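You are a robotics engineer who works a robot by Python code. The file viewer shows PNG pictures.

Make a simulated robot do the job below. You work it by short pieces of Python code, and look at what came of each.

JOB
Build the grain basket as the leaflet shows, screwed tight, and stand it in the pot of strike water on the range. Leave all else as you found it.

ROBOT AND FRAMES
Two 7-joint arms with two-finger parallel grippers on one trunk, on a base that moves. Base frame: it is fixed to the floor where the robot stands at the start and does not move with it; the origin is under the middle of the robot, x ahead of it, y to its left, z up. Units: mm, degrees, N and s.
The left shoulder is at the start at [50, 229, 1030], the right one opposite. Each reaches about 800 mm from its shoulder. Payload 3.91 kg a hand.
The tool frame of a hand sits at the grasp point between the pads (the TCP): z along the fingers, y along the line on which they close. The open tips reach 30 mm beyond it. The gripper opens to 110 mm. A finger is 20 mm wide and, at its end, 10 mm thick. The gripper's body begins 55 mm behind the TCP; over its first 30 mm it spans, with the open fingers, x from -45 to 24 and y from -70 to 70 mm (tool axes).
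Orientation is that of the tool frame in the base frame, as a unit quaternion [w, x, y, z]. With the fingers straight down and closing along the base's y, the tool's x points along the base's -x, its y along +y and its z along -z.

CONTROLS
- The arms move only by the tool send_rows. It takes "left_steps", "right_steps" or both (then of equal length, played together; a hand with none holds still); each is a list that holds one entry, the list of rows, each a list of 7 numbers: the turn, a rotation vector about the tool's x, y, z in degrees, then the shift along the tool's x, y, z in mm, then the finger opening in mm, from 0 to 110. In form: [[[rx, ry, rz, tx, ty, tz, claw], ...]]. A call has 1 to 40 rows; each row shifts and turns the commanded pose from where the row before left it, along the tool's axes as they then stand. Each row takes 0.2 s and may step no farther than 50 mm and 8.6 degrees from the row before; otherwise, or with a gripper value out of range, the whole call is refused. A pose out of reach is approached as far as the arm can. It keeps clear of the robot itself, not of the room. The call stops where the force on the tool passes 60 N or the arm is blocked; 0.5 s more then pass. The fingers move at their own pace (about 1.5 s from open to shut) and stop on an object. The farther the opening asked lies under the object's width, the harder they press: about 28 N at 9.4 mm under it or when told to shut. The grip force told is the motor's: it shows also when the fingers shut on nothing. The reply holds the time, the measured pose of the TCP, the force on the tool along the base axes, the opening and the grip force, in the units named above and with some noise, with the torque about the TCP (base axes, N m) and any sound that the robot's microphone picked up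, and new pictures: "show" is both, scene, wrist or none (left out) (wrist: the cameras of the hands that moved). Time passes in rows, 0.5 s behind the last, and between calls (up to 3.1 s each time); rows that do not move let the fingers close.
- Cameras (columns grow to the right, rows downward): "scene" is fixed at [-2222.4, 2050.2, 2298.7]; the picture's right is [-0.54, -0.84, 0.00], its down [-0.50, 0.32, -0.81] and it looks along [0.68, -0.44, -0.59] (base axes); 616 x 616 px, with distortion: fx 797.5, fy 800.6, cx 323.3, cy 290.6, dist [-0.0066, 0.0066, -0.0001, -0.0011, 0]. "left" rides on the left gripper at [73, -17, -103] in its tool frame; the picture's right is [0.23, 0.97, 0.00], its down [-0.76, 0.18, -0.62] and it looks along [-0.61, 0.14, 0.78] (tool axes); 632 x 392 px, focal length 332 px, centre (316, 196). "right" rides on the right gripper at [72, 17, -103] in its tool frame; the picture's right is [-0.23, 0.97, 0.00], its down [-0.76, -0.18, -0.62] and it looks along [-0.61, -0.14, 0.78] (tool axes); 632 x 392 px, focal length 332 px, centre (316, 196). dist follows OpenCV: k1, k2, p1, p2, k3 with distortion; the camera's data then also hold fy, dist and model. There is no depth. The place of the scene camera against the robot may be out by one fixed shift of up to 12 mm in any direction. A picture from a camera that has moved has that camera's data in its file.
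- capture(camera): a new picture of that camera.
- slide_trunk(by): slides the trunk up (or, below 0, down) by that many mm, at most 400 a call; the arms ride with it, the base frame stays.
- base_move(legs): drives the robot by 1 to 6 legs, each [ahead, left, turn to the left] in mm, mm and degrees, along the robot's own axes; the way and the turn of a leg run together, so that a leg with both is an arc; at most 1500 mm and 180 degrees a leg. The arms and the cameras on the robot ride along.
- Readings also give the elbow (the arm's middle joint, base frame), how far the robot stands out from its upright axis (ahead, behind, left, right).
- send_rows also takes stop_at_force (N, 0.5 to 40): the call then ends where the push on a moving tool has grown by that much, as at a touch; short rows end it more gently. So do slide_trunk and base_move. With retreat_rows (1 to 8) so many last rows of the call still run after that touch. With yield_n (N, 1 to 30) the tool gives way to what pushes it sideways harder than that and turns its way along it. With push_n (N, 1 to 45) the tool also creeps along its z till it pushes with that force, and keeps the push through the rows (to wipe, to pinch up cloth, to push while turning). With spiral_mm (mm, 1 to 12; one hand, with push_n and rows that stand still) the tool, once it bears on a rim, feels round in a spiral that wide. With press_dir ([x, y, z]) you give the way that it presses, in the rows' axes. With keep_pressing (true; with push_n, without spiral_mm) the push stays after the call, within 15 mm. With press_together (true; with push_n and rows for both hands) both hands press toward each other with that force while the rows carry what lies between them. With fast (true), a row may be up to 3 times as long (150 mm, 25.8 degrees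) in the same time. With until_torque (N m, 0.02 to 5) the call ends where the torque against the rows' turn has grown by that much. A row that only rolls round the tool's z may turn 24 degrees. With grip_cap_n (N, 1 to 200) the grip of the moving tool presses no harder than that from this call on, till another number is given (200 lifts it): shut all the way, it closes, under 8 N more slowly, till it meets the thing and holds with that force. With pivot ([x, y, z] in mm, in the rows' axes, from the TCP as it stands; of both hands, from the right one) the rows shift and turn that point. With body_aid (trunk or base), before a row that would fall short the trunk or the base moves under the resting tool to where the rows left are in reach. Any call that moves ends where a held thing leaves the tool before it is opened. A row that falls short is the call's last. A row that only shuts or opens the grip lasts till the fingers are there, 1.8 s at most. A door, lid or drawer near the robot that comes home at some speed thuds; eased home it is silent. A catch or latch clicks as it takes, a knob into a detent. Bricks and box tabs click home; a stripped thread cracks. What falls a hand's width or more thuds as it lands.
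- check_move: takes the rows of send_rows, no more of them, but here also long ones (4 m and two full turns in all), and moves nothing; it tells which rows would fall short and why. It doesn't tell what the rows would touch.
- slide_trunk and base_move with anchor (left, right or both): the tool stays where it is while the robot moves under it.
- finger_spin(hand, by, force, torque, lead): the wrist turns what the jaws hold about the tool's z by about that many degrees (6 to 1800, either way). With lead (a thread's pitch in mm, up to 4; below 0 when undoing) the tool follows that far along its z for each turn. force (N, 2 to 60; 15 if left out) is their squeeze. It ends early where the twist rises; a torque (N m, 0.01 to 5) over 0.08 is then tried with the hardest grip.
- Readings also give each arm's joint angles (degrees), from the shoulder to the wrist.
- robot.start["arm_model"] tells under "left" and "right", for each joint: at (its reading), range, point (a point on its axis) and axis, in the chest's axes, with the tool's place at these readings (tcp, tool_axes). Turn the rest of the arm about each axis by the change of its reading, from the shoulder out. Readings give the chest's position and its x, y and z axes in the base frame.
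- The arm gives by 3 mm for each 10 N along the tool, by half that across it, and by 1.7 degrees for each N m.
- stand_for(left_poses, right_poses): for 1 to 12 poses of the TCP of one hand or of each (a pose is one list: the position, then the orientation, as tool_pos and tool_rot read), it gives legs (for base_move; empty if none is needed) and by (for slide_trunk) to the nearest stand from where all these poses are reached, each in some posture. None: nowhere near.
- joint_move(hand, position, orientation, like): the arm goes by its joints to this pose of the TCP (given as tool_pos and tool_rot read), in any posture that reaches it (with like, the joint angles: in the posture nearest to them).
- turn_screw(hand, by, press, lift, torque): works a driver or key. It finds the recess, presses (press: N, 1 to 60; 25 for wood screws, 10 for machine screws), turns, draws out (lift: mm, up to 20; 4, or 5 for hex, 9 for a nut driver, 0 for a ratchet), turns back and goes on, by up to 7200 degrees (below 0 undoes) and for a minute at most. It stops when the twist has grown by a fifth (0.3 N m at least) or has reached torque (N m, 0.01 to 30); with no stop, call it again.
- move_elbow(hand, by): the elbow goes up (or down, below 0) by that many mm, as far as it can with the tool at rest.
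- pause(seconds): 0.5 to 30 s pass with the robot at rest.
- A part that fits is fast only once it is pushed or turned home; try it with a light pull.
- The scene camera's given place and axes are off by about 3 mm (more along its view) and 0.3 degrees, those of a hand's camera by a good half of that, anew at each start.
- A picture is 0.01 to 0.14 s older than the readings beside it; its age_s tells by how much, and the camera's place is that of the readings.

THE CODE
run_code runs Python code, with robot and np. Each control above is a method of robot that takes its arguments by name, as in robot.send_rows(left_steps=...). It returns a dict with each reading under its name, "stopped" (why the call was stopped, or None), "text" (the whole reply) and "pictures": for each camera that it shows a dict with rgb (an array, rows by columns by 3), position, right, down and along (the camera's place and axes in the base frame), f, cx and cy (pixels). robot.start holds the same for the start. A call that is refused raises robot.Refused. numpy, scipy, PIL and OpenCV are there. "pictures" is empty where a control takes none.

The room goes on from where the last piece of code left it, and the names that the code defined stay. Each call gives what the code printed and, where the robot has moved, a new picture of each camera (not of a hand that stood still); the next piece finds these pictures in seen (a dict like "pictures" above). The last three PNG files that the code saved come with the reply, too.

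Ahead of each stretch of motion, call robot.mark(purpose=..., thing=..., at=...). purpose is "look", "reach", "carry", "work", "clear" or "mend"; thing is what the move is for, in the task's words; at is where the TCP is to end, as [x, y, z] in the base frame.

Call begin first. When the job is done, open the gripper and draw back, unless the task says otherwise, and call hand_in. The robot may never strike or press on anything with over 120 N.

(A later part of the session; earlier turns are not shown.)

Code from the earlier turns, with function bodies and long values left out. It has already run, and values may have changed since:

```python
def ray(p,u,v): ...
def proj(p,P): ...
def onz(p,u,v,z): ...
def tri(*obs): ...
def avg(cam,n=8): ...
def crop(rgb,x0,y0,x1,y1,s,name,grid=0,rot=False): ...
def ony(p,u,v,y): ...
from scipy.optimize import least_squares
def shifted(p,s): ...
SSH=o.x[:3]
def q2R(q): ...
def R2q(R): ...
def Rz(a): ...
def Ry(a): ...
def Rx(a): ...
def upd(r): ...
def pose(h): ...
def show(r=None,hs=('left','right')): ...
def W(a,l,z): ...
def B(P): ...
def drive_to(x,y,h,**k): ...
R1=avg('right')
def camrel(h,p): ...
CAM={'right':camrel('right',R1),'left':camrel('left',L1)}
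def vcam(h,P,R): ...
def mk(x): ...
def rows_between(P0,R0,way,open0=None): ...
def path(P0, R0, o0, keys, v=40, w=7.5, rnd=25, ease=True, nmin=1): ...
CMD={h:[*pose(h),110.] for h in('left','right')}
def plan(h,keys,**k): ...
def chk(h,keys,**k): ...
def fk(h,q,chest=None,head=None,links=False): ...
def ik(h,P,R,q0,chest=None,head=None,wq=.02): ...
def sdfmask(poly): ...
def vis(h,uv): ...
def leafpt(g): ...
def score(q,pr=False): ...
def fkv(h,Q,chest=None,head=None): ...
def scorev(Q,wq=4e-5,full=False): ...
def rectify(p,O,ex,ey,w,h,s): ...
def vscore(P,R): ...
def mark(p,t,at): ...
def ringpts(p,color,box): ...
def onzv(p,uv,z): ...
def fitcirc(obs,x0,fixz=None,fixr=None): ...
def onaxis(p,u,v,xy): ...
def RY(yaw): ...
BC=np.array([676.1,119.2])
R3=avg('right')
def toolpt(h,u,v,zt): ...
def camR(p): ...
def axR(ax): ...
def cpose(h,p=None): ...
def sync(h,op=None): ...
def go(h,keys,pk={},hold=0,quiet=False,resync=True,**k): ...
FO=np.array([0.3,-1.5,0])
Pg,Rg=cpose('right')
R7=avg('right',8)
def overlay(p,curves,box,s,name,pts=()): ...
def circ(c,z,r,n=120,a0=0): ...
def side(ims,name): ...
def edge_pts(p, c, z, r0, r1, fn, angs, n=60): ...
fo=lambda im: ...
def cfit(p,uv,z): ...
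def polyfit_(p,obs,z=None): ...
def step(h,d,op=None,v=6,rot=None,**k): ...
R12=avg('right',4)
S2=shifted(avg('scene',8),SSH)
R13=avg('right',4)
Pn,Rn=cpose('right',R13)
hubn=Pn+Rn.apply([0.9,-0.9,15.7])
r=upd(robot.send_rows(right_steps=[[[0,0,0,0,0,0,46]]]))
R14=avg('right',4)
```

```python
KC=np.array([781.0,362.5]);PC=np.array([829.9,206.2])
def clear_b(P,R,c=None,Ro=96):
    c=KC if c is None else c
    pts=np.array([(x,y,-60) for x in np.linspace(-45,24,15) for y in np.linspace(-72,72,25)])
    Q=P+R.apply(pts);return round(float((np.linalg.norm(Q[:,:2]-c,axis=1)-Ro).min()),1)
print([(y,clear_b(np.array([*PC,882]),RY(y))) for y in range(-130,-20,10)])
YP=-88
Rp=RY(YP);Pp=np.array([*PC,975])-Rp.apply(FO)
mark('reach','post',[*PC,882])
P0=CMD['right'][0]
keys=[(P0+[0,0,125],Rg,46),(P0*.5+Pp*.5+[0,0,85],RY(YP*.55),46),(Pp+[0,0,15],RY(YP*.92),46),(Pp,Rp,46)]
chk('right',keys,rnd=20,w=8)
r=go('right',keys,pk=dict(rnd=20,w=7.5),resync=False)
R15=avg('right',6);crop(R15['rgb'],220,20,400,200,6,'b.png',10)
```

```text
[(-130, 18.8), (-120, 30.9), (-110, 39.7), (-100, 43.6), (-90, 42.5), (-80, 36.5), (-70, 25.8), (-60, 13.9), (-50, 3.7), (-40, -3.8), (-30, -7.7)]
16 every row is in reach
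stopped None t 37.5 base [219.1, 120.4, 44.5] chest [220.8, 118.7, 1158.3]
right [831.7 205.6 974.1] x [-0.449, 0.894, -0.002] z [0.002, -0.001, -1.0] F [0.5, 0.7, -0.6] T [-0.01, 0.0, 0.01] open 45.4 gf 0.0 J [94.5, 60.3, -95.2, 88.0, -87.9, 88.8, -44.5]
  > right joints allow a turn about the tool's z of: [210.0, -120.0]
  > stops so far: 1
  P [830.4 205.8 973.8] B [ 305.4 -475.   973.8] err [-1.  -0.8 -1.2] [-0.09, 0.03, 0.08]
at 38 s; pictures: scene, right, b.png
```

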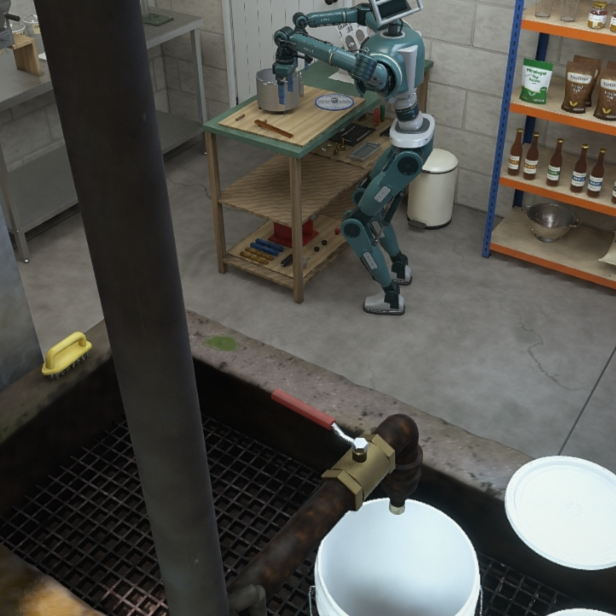

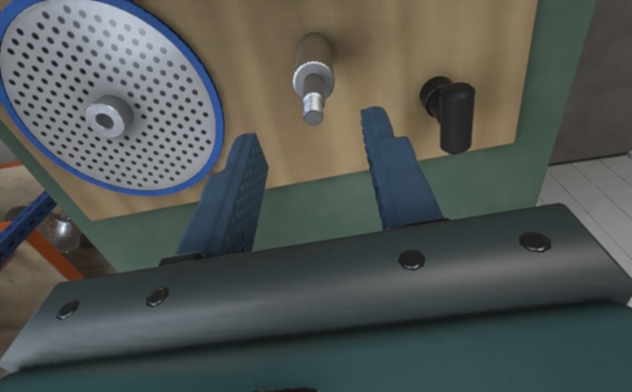

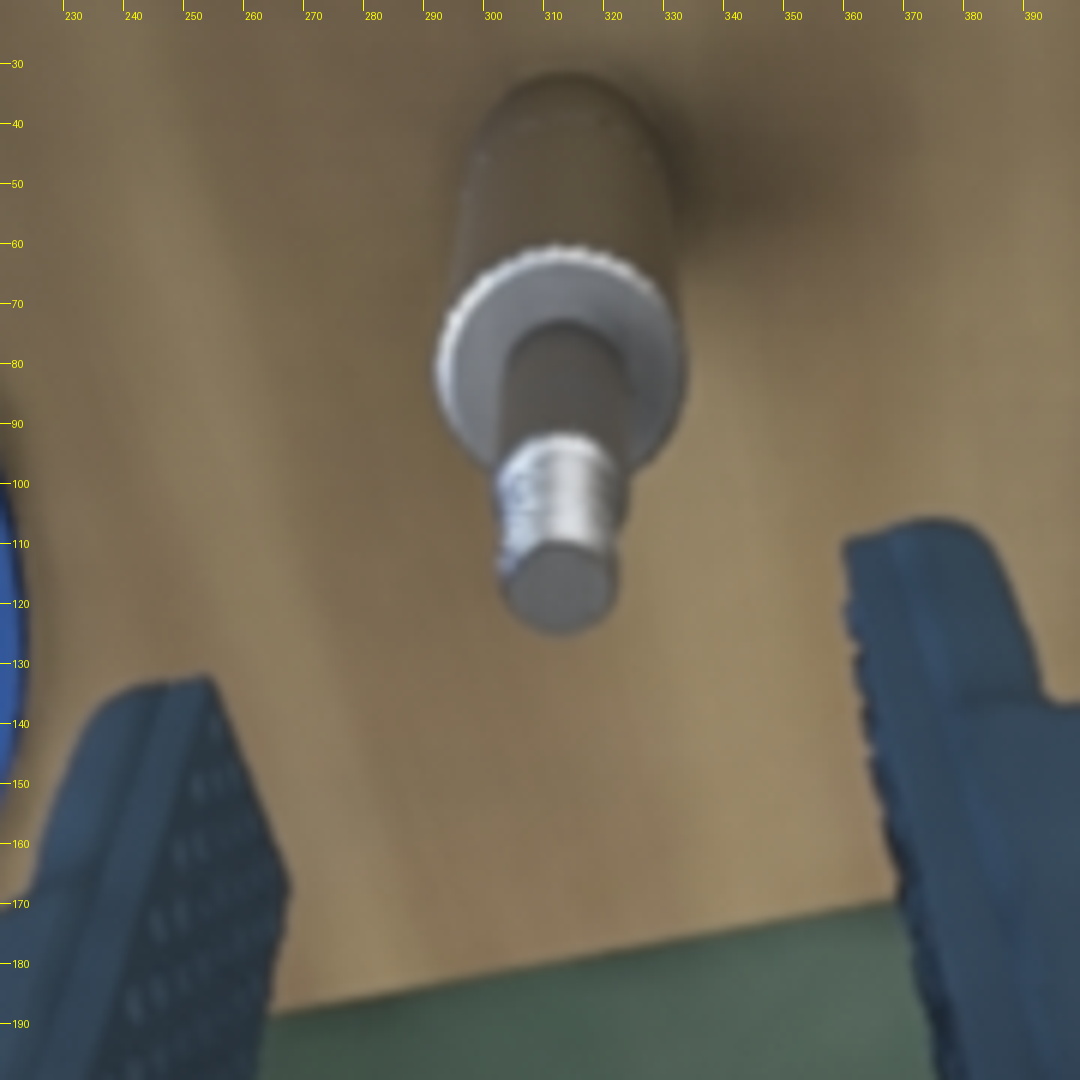

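```python
X,e_=tri((R1,282.3,206.5),(R3,540,112.3),(R7,48,115.5),(R15,312.8,117));print('top',X,e_)
X2,e_=tri((R1,285,187),(R3,539,77),(R7,88,88),(R15,313,81.5));print('shoulder',X2,e_)
print(onz(R15,312.8,117,X[2]),onz(R15,313,81.5,X2[2]),'dia',np.linalg.norm(onz(R15,291.7,81,X2[2])-onz(R15,334.3,81,X2[2])),np.linalg.norm(onz(R15,302.5,117,X[2])-onz(R15,323,117,X[2])),np.linalg.norm(onz(R15,302.7,83,X2[2])-onz(R15,324.3,83,X2[2])))
print('step',onaxis(R15,313,101,X[:2]))
print('blue hub',tri((R1,239.8,73),(R15,104.5,121)))
fb=lambda im:(im[...,2]-im[...,0])/(im.sum(-1)+1)
eb=edge_pts(R15,BC,815,84,95,fb,np.arange(0,360,2));print(cfit(R15,eb,815),cfit(R1,edge_pts(R1,BC,815,84,95,fb,np.arange(0,360,2)),815))
crop(R15['rgb'],405,65,495,165,10,'a.png',10)
crop(R15['rgb'],70,80,150,150,10,'b.png',10)
```

```text
top [829.9 206.9 925.5] [2.2, 2.2, 0.2, 2.2]
shoulder [829.4 206.9 877.9] [1.9, 1.3, 1.0, 2.5]
[828.7 208.9 925.5] [828.4 209.4 877.9] dia 25.55866224016929 10.032087890912308 13.008428891254157
step (array([829.2, 206.7, 900.5]), 0.7)
blue hub (array([675.6, 120.3, 828.7]), [1.3, 1.3])
(array([677. , 124.4,  90.3]), 0.11639977408679414) (array([675.1, 119.5,  90. ]), 0.14968988201187017)
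at 38 s; pictures: a.png, b.png
```

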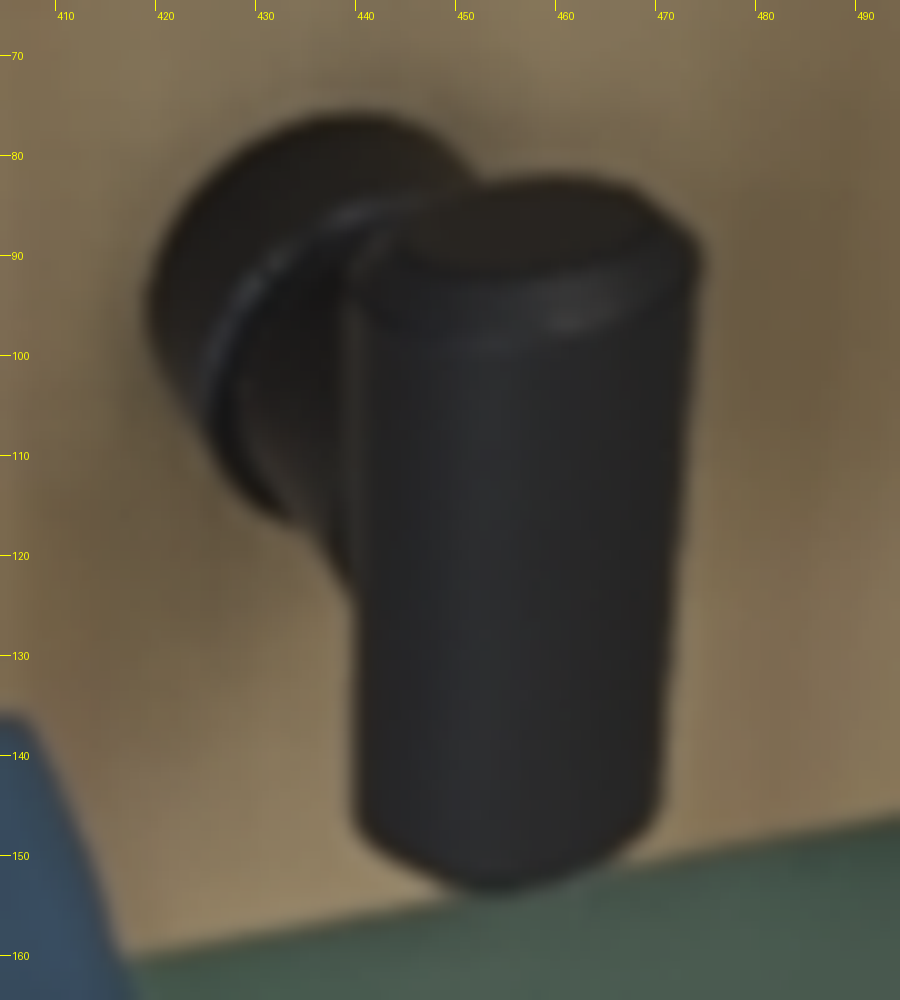

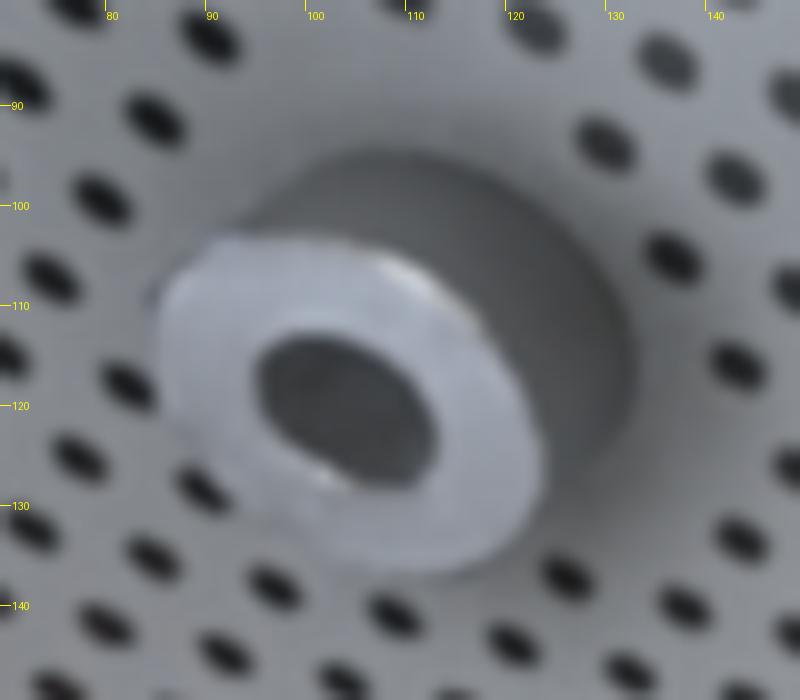

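```python
FO=np.array([1.0,-1.1,0])
Pc,Rc=cpose('right',R15)
d=np.array([828.6,209.1,883])-Rp.apply(FO)-Pc*0.5-pose('right')[0]*0.5;print(d)
d=np.array([828.6,209.1,883])-Rp.apply(FO)-Pc;print(d)
P,R,o=CMD['right']
r=go('right',[(P+[d[0],d[1],-20],R,44),(P+d,R,40)],pk=dict(v=22,rnd=10),resync=False)
R16=avg('right',6);crop(R16['rgb'],240,90,380,240,7,'b.png',10)
```

```text
[ -1.   3. -91.]
[ -0.4   2.9 -90.8]
stopped None t 39.2 base [219.1, 120.4, 44.5] chest [220.6, 119.5, 1155.7]
right [831.9 208.4 883.1] x [-0.449, 0.894, -0.001] z [-0.001, -0.002, -1.0] F [-1.2, 0.2, -0.4] T [0.02, -0.03, 0.0] open 41.3 gf 0.0 J [86.7, 58.2, -100.2, 85.3, -90.8, 76.9, -44.7]
  > right joints allow a turn about the tool's z of: [210.0, -120.0]
  > stops so far: 1
  P [829.6 209.7 883. ] B [ 306.2 -471.1  883. ] err [-1.4  0.2 -1.2] [-0.08, 0.09, 0.16]
at 39 s; pictures: scene, right, b.png
```

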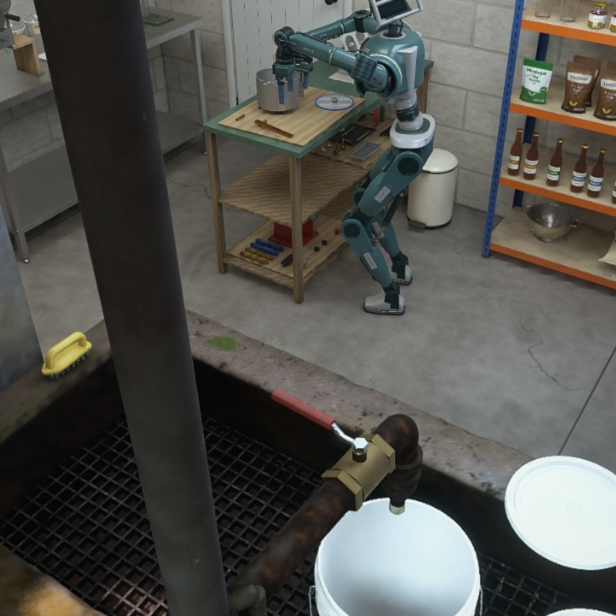

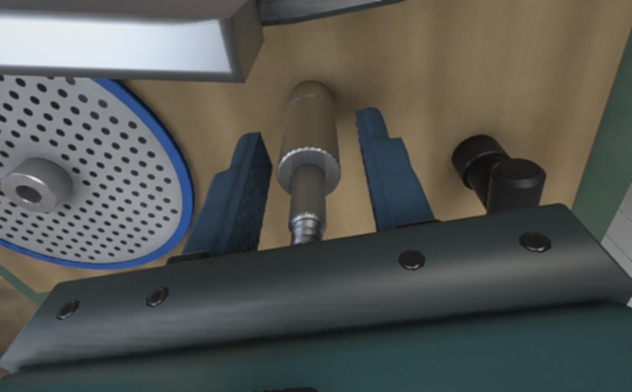

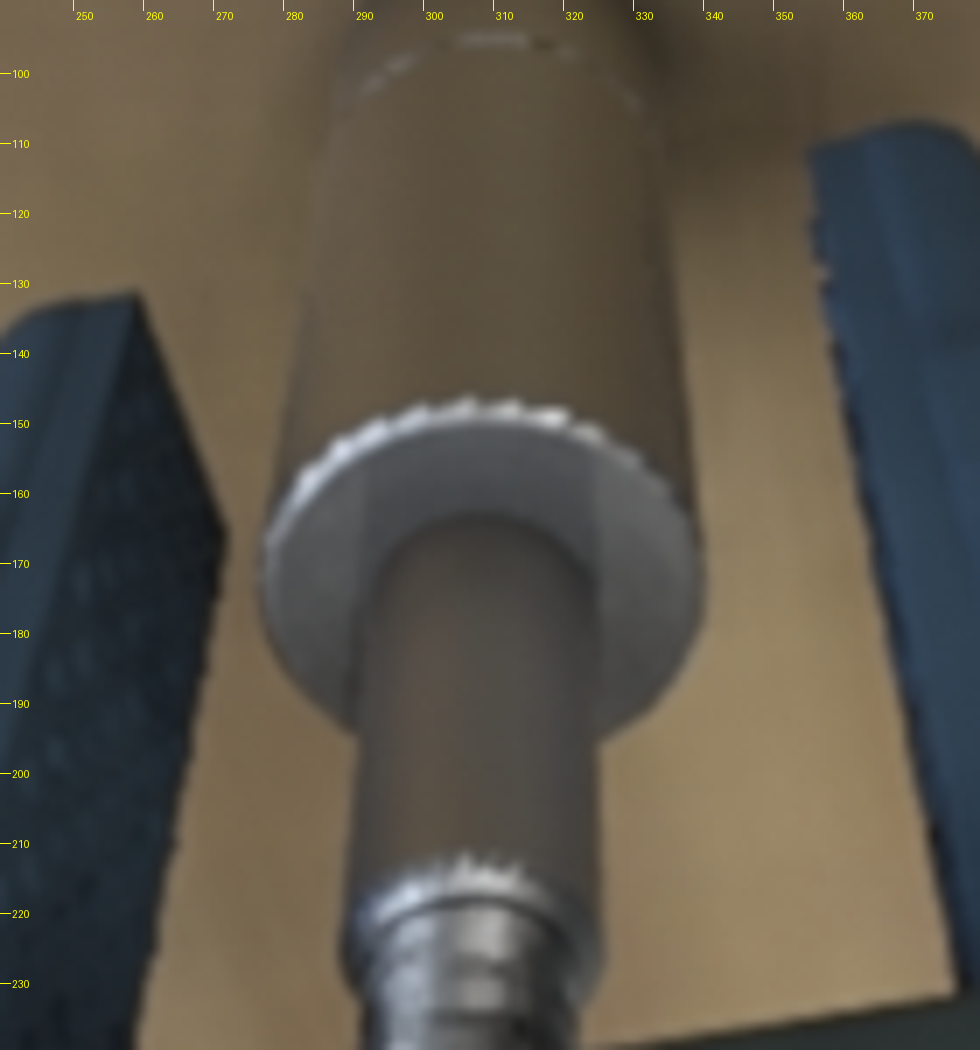

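```python
def toolcam(h):
    c,ax=CAM[h];return dict(position=c,right=ax[0],down=ax[1],along=ax[2],f=331.6,cx=316.,cy=196.)
TC=toolcam('right')
sh=np.array([(276.3,172),(340.3,172),(279,182),(285,190),(290,195),(326,195),(333,189),(338.5,181)])
for zt in(3,5,7):
    print(zt,cfit(TC,sh,zt),toolpt('right',308,162.6,zt),toolpt('right',308,150.5,zt))
print(tri((R15,313,81.5),(R16,308.3,174.5)))
print(toolpt('right',259.5,131.3,30),toolpt('right',272.5,166,30),toolpt('right',355,110.5,30))
```

```text
3 (array([ 1.4, -2.1, 12.3]), 0.11592847909533166) [ 6.6 -0.9  3. ] [11.7  0.4  3. ]
5 (array([ 0. , -2.5, 12.5]), 0.1168367553279408) [ 5.4 -1.3  5. ] [10.6  0.   5. ]
7 (array([-1.3, -2.8, 12.8]), 0.11729572937805521) [ 4.1 -1.6  7. ] [ 9.4 -0.3  7. ]
(array([827.7, 210. , 880. ]), [0.6, 0.6])
[ 10.6 -22.5  30. ] [ -8.2 -22.5  30. ] [10.7 20.2 30. ]
at 39 s; pictures: none, as the robot has not moved
```

```python
P,R,o=CMD['right']
r=upd(robot.send_rows(right_steps=[[[0,0,0,-0.8,-1.2,0,33],[0,0,0,0,0,0,0]]]));CMD['right']=[P+R.apply([-.8,-1.2,0]),R,0];show(r,('right',))
R17=avg('right',6);crop(R17['rgb'],250,70,370,240,7,'b.png',10)
```

```text
stopped None t 39.8 base [219.1, 120.4, 44.5] chest [220.6, 119.6, 1155.7]
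right [830.5 207.7 882.4] x [-0.449, 0.894, -0.001] z [-0.001, -0.002, -1.0] F [0.1, -0.5, 0.0] T [0.04, 0.04, 0.0] open 24.8 gf 27.6 J [86.7, 58.3, -100.2, 85.6, -90.8, 76.9, -44.6]
  > right joints allow a turn about the tool's z of: [210.0, -120.0]
  > stops so far: 1
at 40 s; pictures: scene, right, b.png
```

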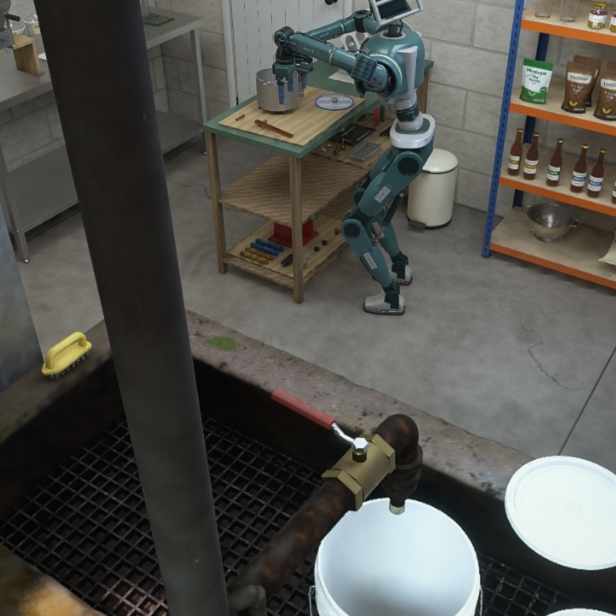

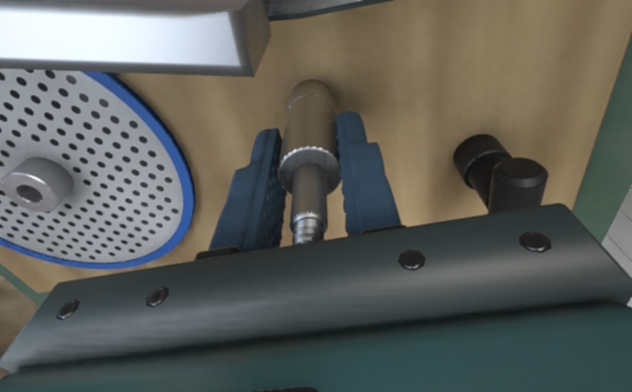

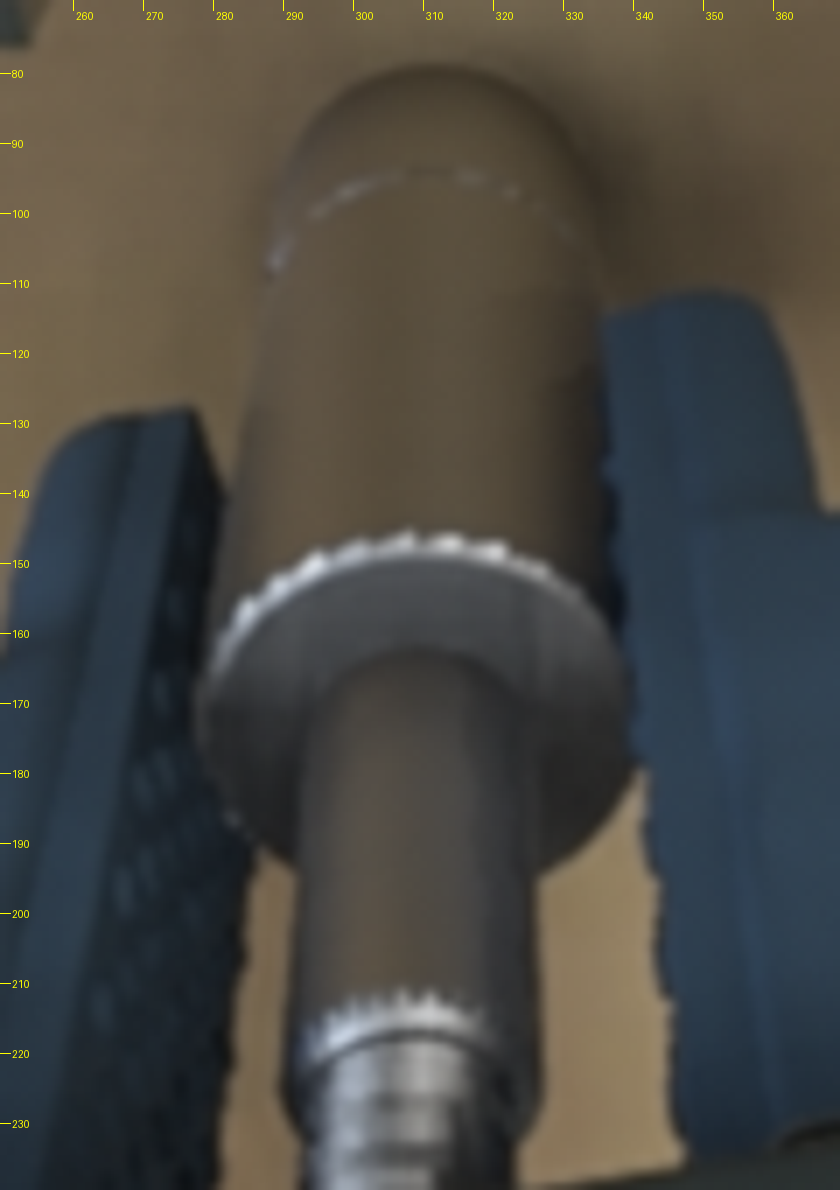

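```python
sh=np.array([(277.5,171),(280.5,181),(286.5,189.5),(292,194.5),(327,194.5),(334.5,188),(340,180)])
print(cfit(TC,sh,4.8),toolpt('right',309.5,162.3,4.8),toolpt('right',311,78.7,70.6))
YS=36;Rs=RY(YS);Ps=np.array([781.5,364.0,998])
P0=CMD['right'][0]
mark('carry','post',[781.5,364,950])
keys=[(P0+[0,0,90],Rp,0),(P0+[0,0,175],RY(YP+35),0),(Ps+[0,0,60],RY(YS-12),0),(Ps,Rs,0)]
chk('right',keys,rnd=25,w=8)
r=go('right',keys,pk=dict(rnd=25,w=8),resync=False)
R18=avg('right',8);crop(R18['rgb'],260,30,360,130,10,'b.png',10)
```

```text
(array([ 0.3, -1.9, 12.4]), 0.1656244711697763) [ 5.5 -0.6  4.8] [14.5  1.4 70.6]
19 every row is in reach
stopped None t 44.1 base [219.1, 120.4, 44.5] chest [220.7, 120.0, 1154.0]
right [780.  364.3 995.9] x [-0.49, -0.872, 0.001] z [0.001, -0.002, -1.0] F [0.3, -0.3, -2.6] T [0.02, -0.03, 0.01] open 24.6 gf 28.2 J [94.6, 33.4, -91.7, 70.5, -86.8, 92.1, -159.0]
  > right joints allow a turn about the tool's z of: [330.0, -10.0]
  > stops so far: 1
  P [779.6 364.3 996.8] B [ 324.8 -309.7  996.8] err [-1.9  0.3 -1.2] [-0.26, -0.18, 0.15]
at 44 s; pictures: scene, right, b.png
```

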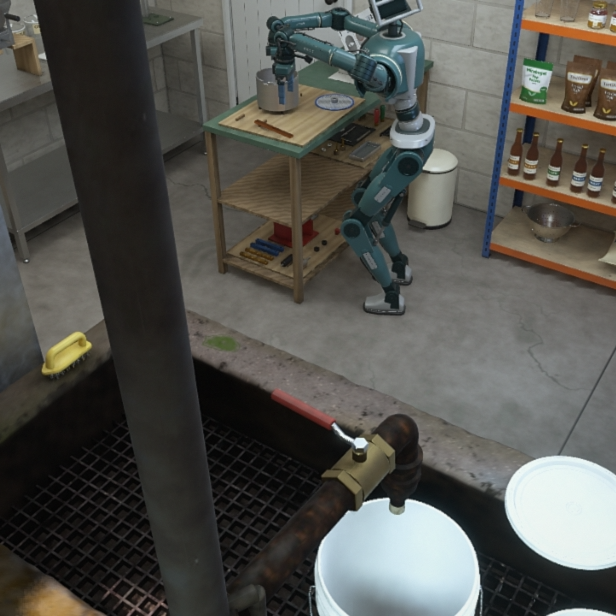

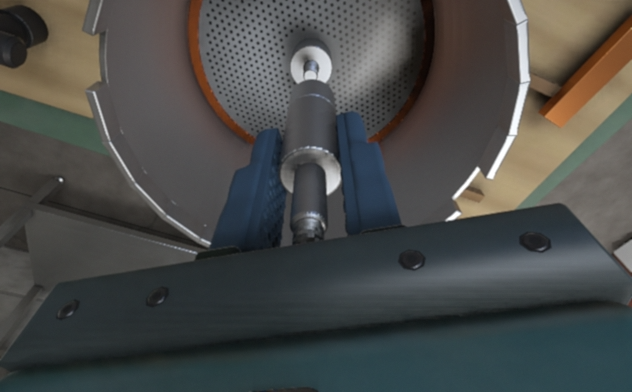

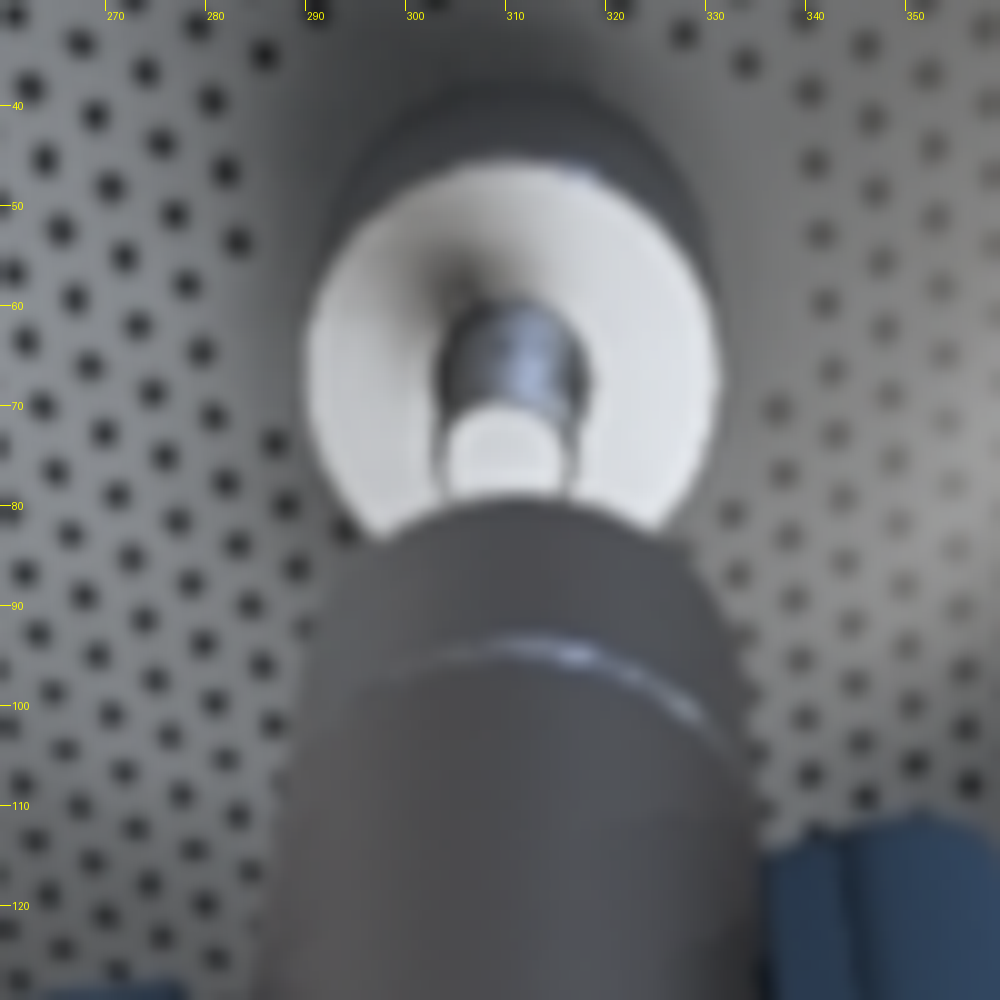

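```python
def cfit_r(p,uv,z,r,x0=(0,0)):
    Q=onzv(p,np.array(uv,float),z)[:,:2];o=least_squares(lambda x:np.linalg.norm(Q-x,axis=1)-r,x0);return o.x,o.fun
print('post foot',cfit_r(TC,[(297.7,83.5),(304,80),(311,78.6),(318,79.7),(325,82.3),(329,85.5),(293,89),(333,94)],70.6,12.5))
print('stud',toolpt('right',309.9,75.8,116.4),'hub',toolpt('right',310.7,66.5,133.4),cfit(TC,np.array([(290,66),(331.4,67),(310.5,45.3),(296,51.5),(325,51.5),(293.5,78.5),(328.5,77.5)]),133.4))
Pc,Rc=cpose('right',R18);print(onz(R18,309.9,75.8,880),Pc+Rc.apply([1.5,-1.4,70.6]))
# rim corners for the notch direction
crop(R18['rgb'],60,0,180,130,8,'a.png',10);crop(R18['rgb'],430,110,550,230,8,'b.png',10)
```

```text
post foot (array([ 2.2, -1. ]), array([-0. ,  0. ,  0.1, -0.1,  0.2,  0.2, -0.2, -0.4]))
stud [  1.2  -3.  116.4] hub [  1.8  -2.5 133.4] (array([ 1.2, -2.7, 14.4]), 0.0265367809836885)
[782.1 361.3 880. ] [780.3 362.  926.2]
at 44 s; pictures: a.png, b.png
```

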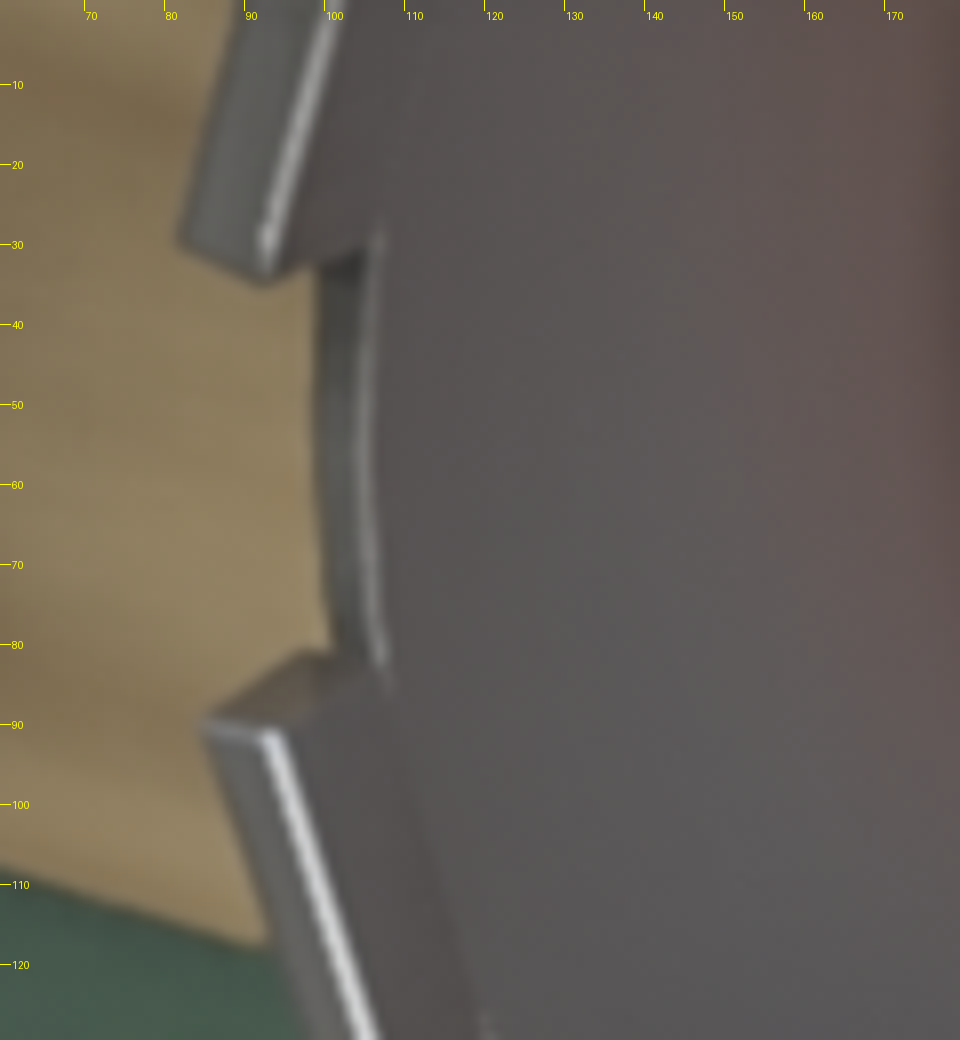

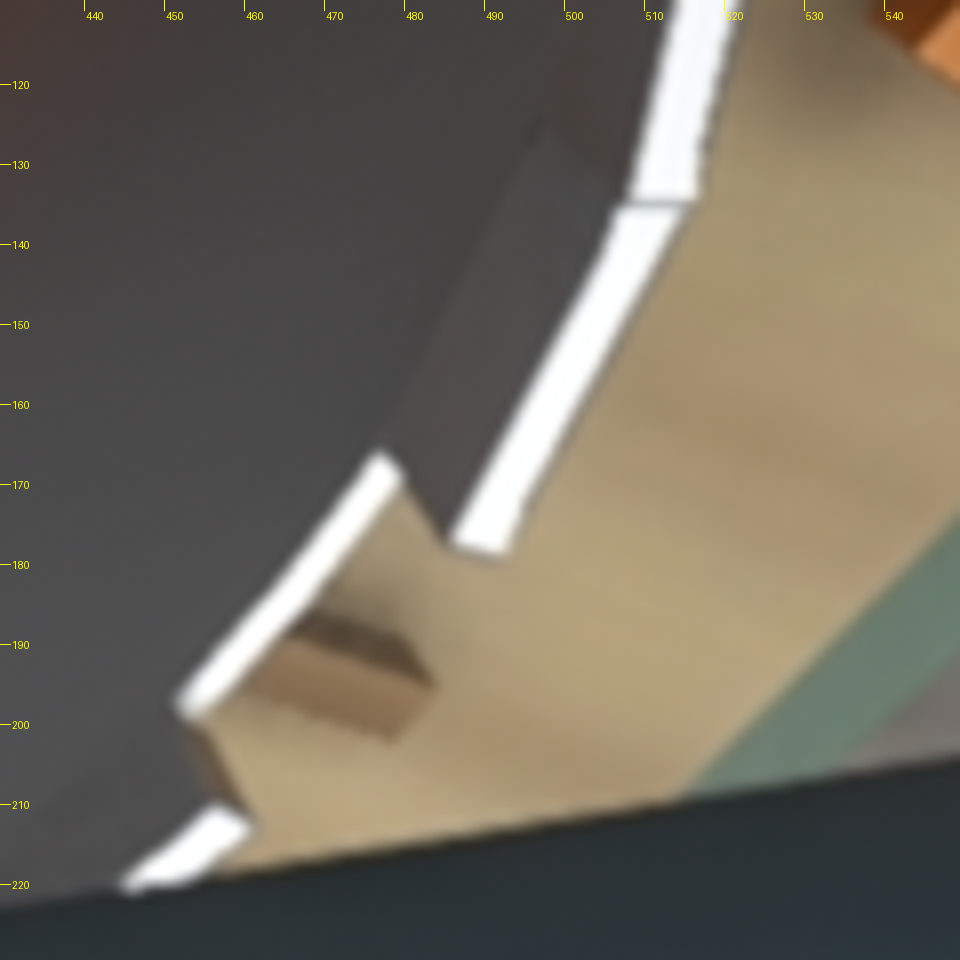

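```python
P,R,o=CMD['right'];d=R.apply([-0.9,-1.9,0])
r=go('right',[(P+d+[0,0,-15],R,0),(P+d+[0,0,-40],R,0)],pk=dict(v=14,rnd=5),resync=False)
R19=avg('right',6)
Pc,Rc=cpose('right',R19);zt=.5*(Pc[2]+pose('right')[0][2])
e=edge_pts(R19,KC,842.5,80,90,lambda im:-fo(im),np.arange(0,360,2));print(len(e),cfit(TC,e,zt-842.5))
e=edge_pts(R18,KC,842.5,80,90,lambda im:-fo(im),np.arange(0,360,2));print(len(e),cfit(TC,e,996.4-842.5))
crop(R19['rgb'],260,40,360,140,10,'b.png',10)
```

```text
stopped None t 45.3 base [219.1, 120.4, 44.5] chest [220.7, 120.0, 1154.0]
right [782.1 362.8 957.6] x [-0.49, -0.872, 0.002] z [0.002, -0.003, -1.0] F [0.5, 0.1, -1.7] T [-0.04, -0.03, 0.0] open 24.6 gf 28.3 J [90.8, 33.6, -92.8, 70.5, -88.8, 88.1, -159.2]
  > right joints allow a turn about the tool's z of: [330.0, -10.0]
  > stops so far: 1
  P [782.5 362.9 956.7] B [ 326.9 -312.1  956.7] err [-1.1 -0.9 -1.3] [-0.23, -0.18, 0.07]
82 (array([ 1.2,  0.5, 82.7]), 0.07507804189677358)
80 (array([ 1.1, -2.4, 82.7]), 0.09886959611576884)
at 45 s; pictures: scene, right, b.png
```

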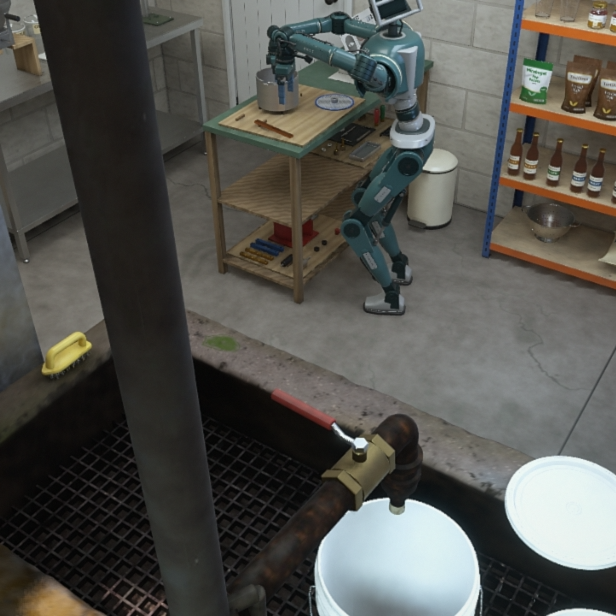

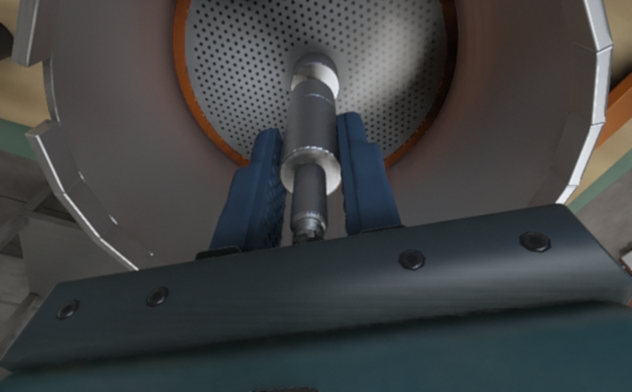

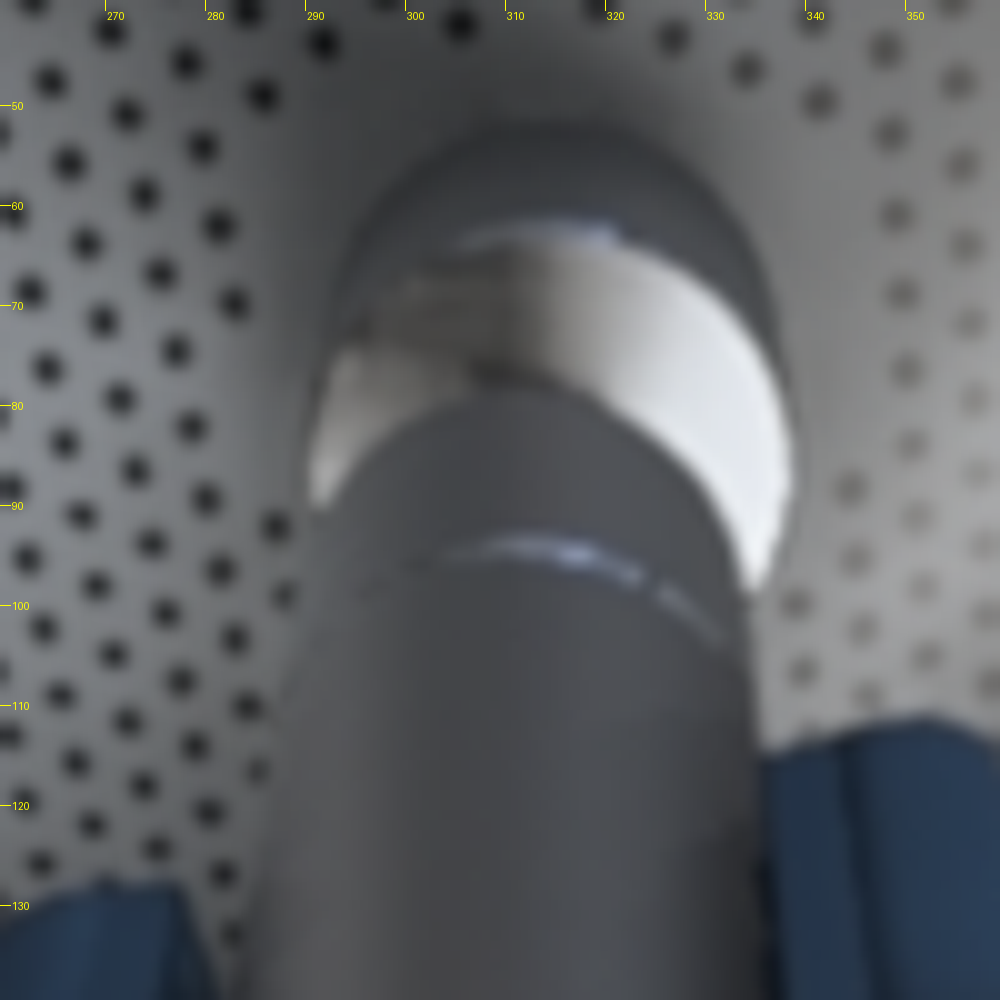

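```python
P,R,o=CMD['right'];d=R.apply([-0.5,0.5,0])
mark('work','post',[781.5,364,934])
r=go('right',[(P+d+[0,0,-2],R,0),(P+d+[0,0,-24],R,0)],pk=dict(v=2.5,rnd=1),resync=False,stop_at_force=4)
R20=avg('right',6)
def disc_in_tool(p):
    Pc,Rc=cpose('right',p);zt=.5*(Pc[2]+pose('right')[0][2])
    e=edge_pts(p,KC,842.5,80,90,lambda im:-fo(im),np.arange(0,360,2));x,_=cfit(TC,e,zt-842.5)
    zz=(zt-842.5+102.7)*82.7/x[2]-102.7
    return cfit(TC,e,zz)[0],round(zz+842.5,1)
print(disc_in_tool(R20))
crop(R20['rgb'],260,40,360,140,10,'b.png',10)
```

```text
stopped stopped in row 10 (right hand): the force on the tool changed by as much as was asked; the commanded pose now lies on the row's line, as far along as the tool got t 47.8 base [219.1, 120.4, 44.5] chest [220.4, 120.0, 1154.0]
right [782.  362.6 940.9] x [-0.492, -0.87, 0.002] z [-0.002, -0.001, -1.0] F [-1.9, 0.7, -0.3] T [0.07, 0.07, -0.07] open 24.6 gf 27.8 J [89.1, 33.4, -93.1, 70.0, -89.5, 86.3, -159.4]
  > right joints allow a turn about the tool's z of: [330.0, -10.0]
  > stops so far: 1
  > stopped in row 10 (right hand): the force on the tool changed by as much as was asked; the commanded pose now lies on the row's line, as far along as the tool got
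  P [782.1 363.4 940.2] B [ 326.8 -311.5  940.2] err [-1.3 -1.1  6.2] [-0.11, -0.1, 0.11]
(array([ 2.1, -0.7, 82.7]), np.float64(940.5))
at 48 s; pictures: scene, right, b.png
```

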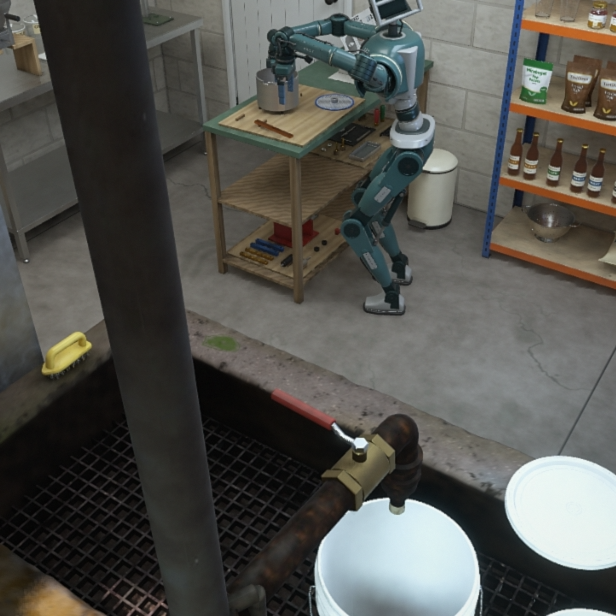

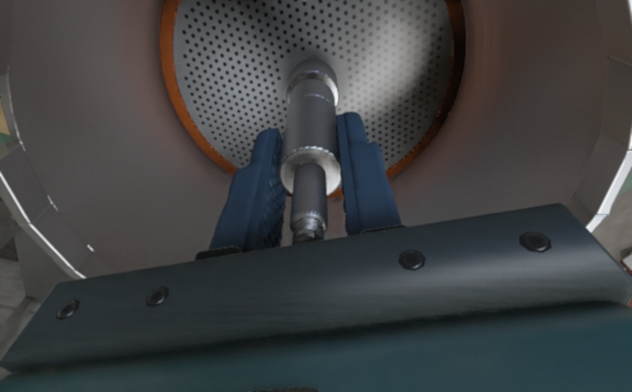

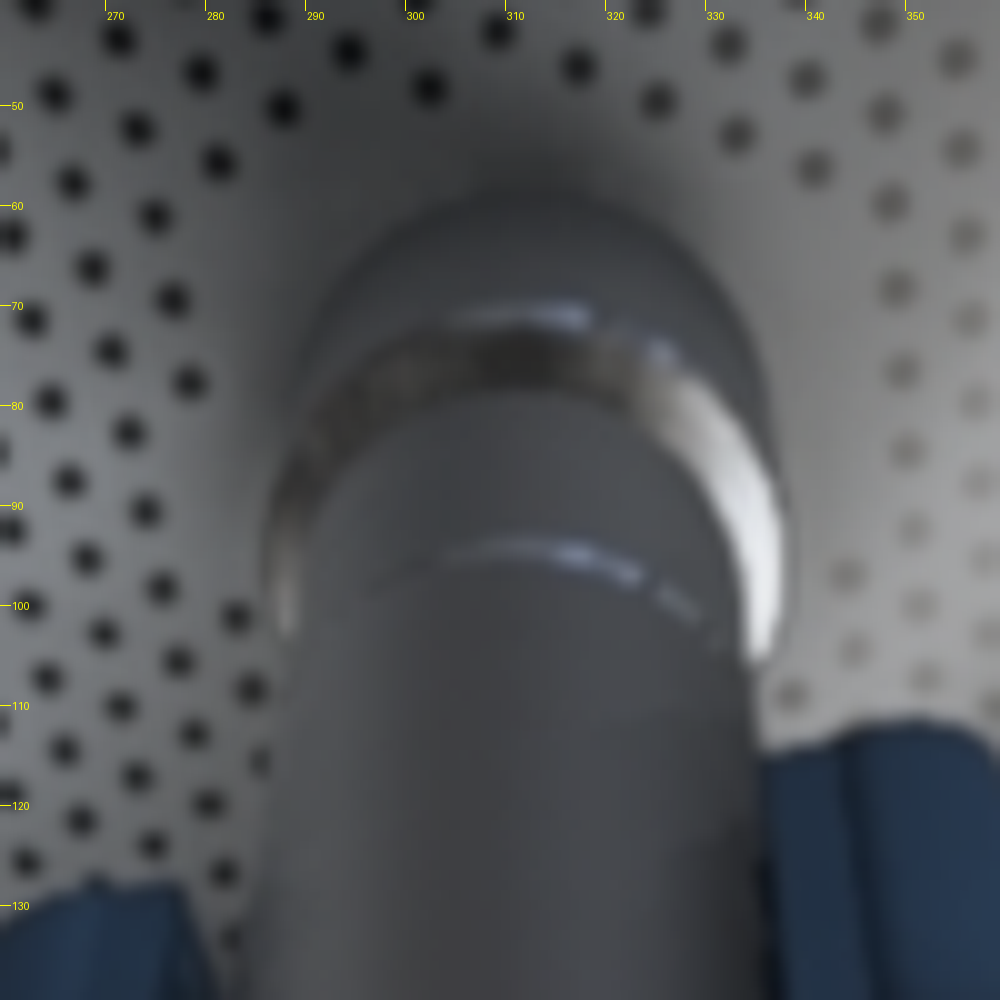

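```python
r=upd(robot.send_rows(right_steps=[[[0,0,20,0,0,0,0]]*16],push_n=6,until_torque=0.35));show(r,('right',));sync('right',0)
R21=avg('right',6);print(disc_in_tool(R21));crop(R21['rgb'],260,40,360,140,10,'b.png',10)
```

```text
stopped None t 51.5 base [219.1, 120.5, 44.5] chest [218.9, 120.2, 1154.9]
right [781.9 364.8 939.2] x [0.178, -0.984, -0.001] z [0.001, 0.002, -1.0] F [-3.6, 1.5, 3.0] T [0.0, 0.0, 0.02] open 24.6 gf 27.7 J [85.9, 33.5, -87.8, 70.1, -93.2, 88.8, 160.7]
  > right joints allow a turn about the tool's z of: [10.0, -330.0]
  > stops so far: 1
(array([ 3. ,  0.1, 82.7]), np.float64(937.0))
at 51 s; pictures: scene, right, b.png
```

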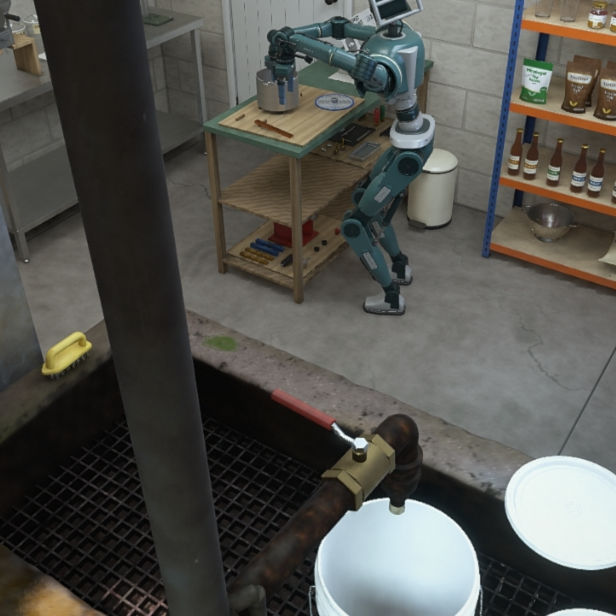

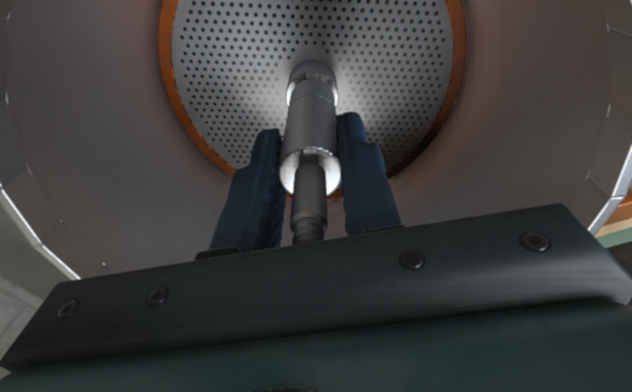

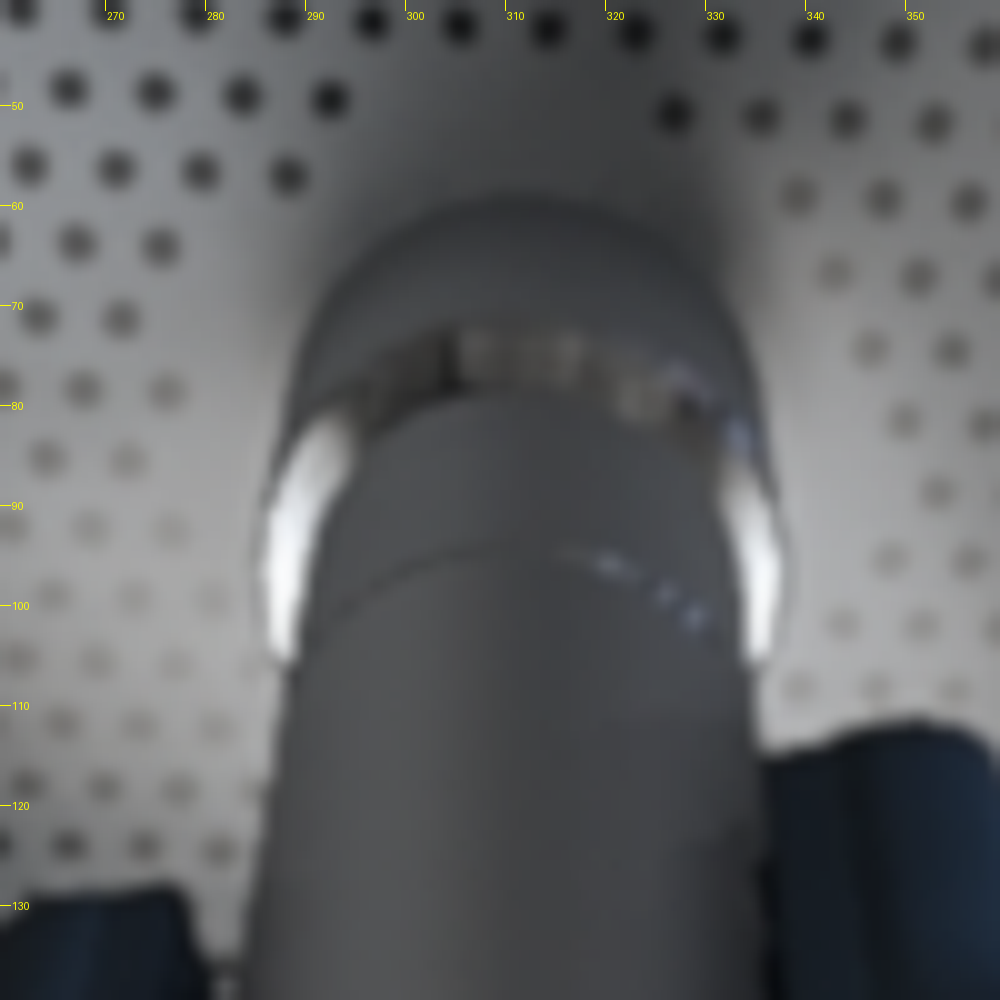

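```python
def rewind(h,deg,op,dz=0):
    n=int(np.ceil(abs(deg)/23.5))
    rows=[[0,0,0,0,0,0,op]]+[[0,0,-deg/n,0,0,dz/n,op]]*n+[[0,0,0,0,0,0,0]]
    r=upd(robot.send_rows(**{h+'_steps':[rows]}));show(r,(h,));return r
r=rewind('right',320,35)
R22=avg('right',4);print(disc_in_tool(R22))
r=upd(robot.send_rows(right_steps=[[[0,0,20,0,0,0,0]]*16],push_n=7,until_torque=0.3));show(r,('right',));sync('right',0)
R23=avg('right',6);print(disc_in_tool(R23))
side([overlay(p,[],(260,40,360,240),5,None) for p in(R22,R23)],'b.png')
```

```text
stopped None t 56.7 base [219.1, 120.5, 44.5] chest [220.6, 119.8, 1155.3]
right [783.2 363.2 936.9] x [-0.486, -0.874, -0.002] z [-0.002, 0.003, -1.0] F [-1.9, 0.8, 0.7] T [-0.04, 0.01, -0.01] open 24.6 gf 27.8 J [86.5, 33.5, -89.7, 69.9, -92.0, 87.3, -159.9]
  > right joints allow a turn about the tool's z of: [330.0, -10.0]
  > stops so far: 1
(array([ 2.3, -1. , 82.7]), np.float64(935.6))
stopped None t 60.4 base [219.1, 120.5, 44.5] chest [220.2, 119.8, 1155.7]
right [782.8 364.1 933.9] x [0.191, -0.982, -0.003] z [-0.003, 0.003, -1.0] F [-2.7, 2.0, 5.0] T [-0.14, 0.04, 0.03] open 24.6 gf 28.0 J [81.1, 33.0, -80.4, 69.8, -98.5, 91.7, 159.5]
  > right joints allow a turn about the tool's z of: [10.0, -330.0]
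  > stops so far: 1
(array([ 2.5, -1.2, 82.7]), np.float64(934.2))
at 60 s; pictures: scene, right, b.png
```

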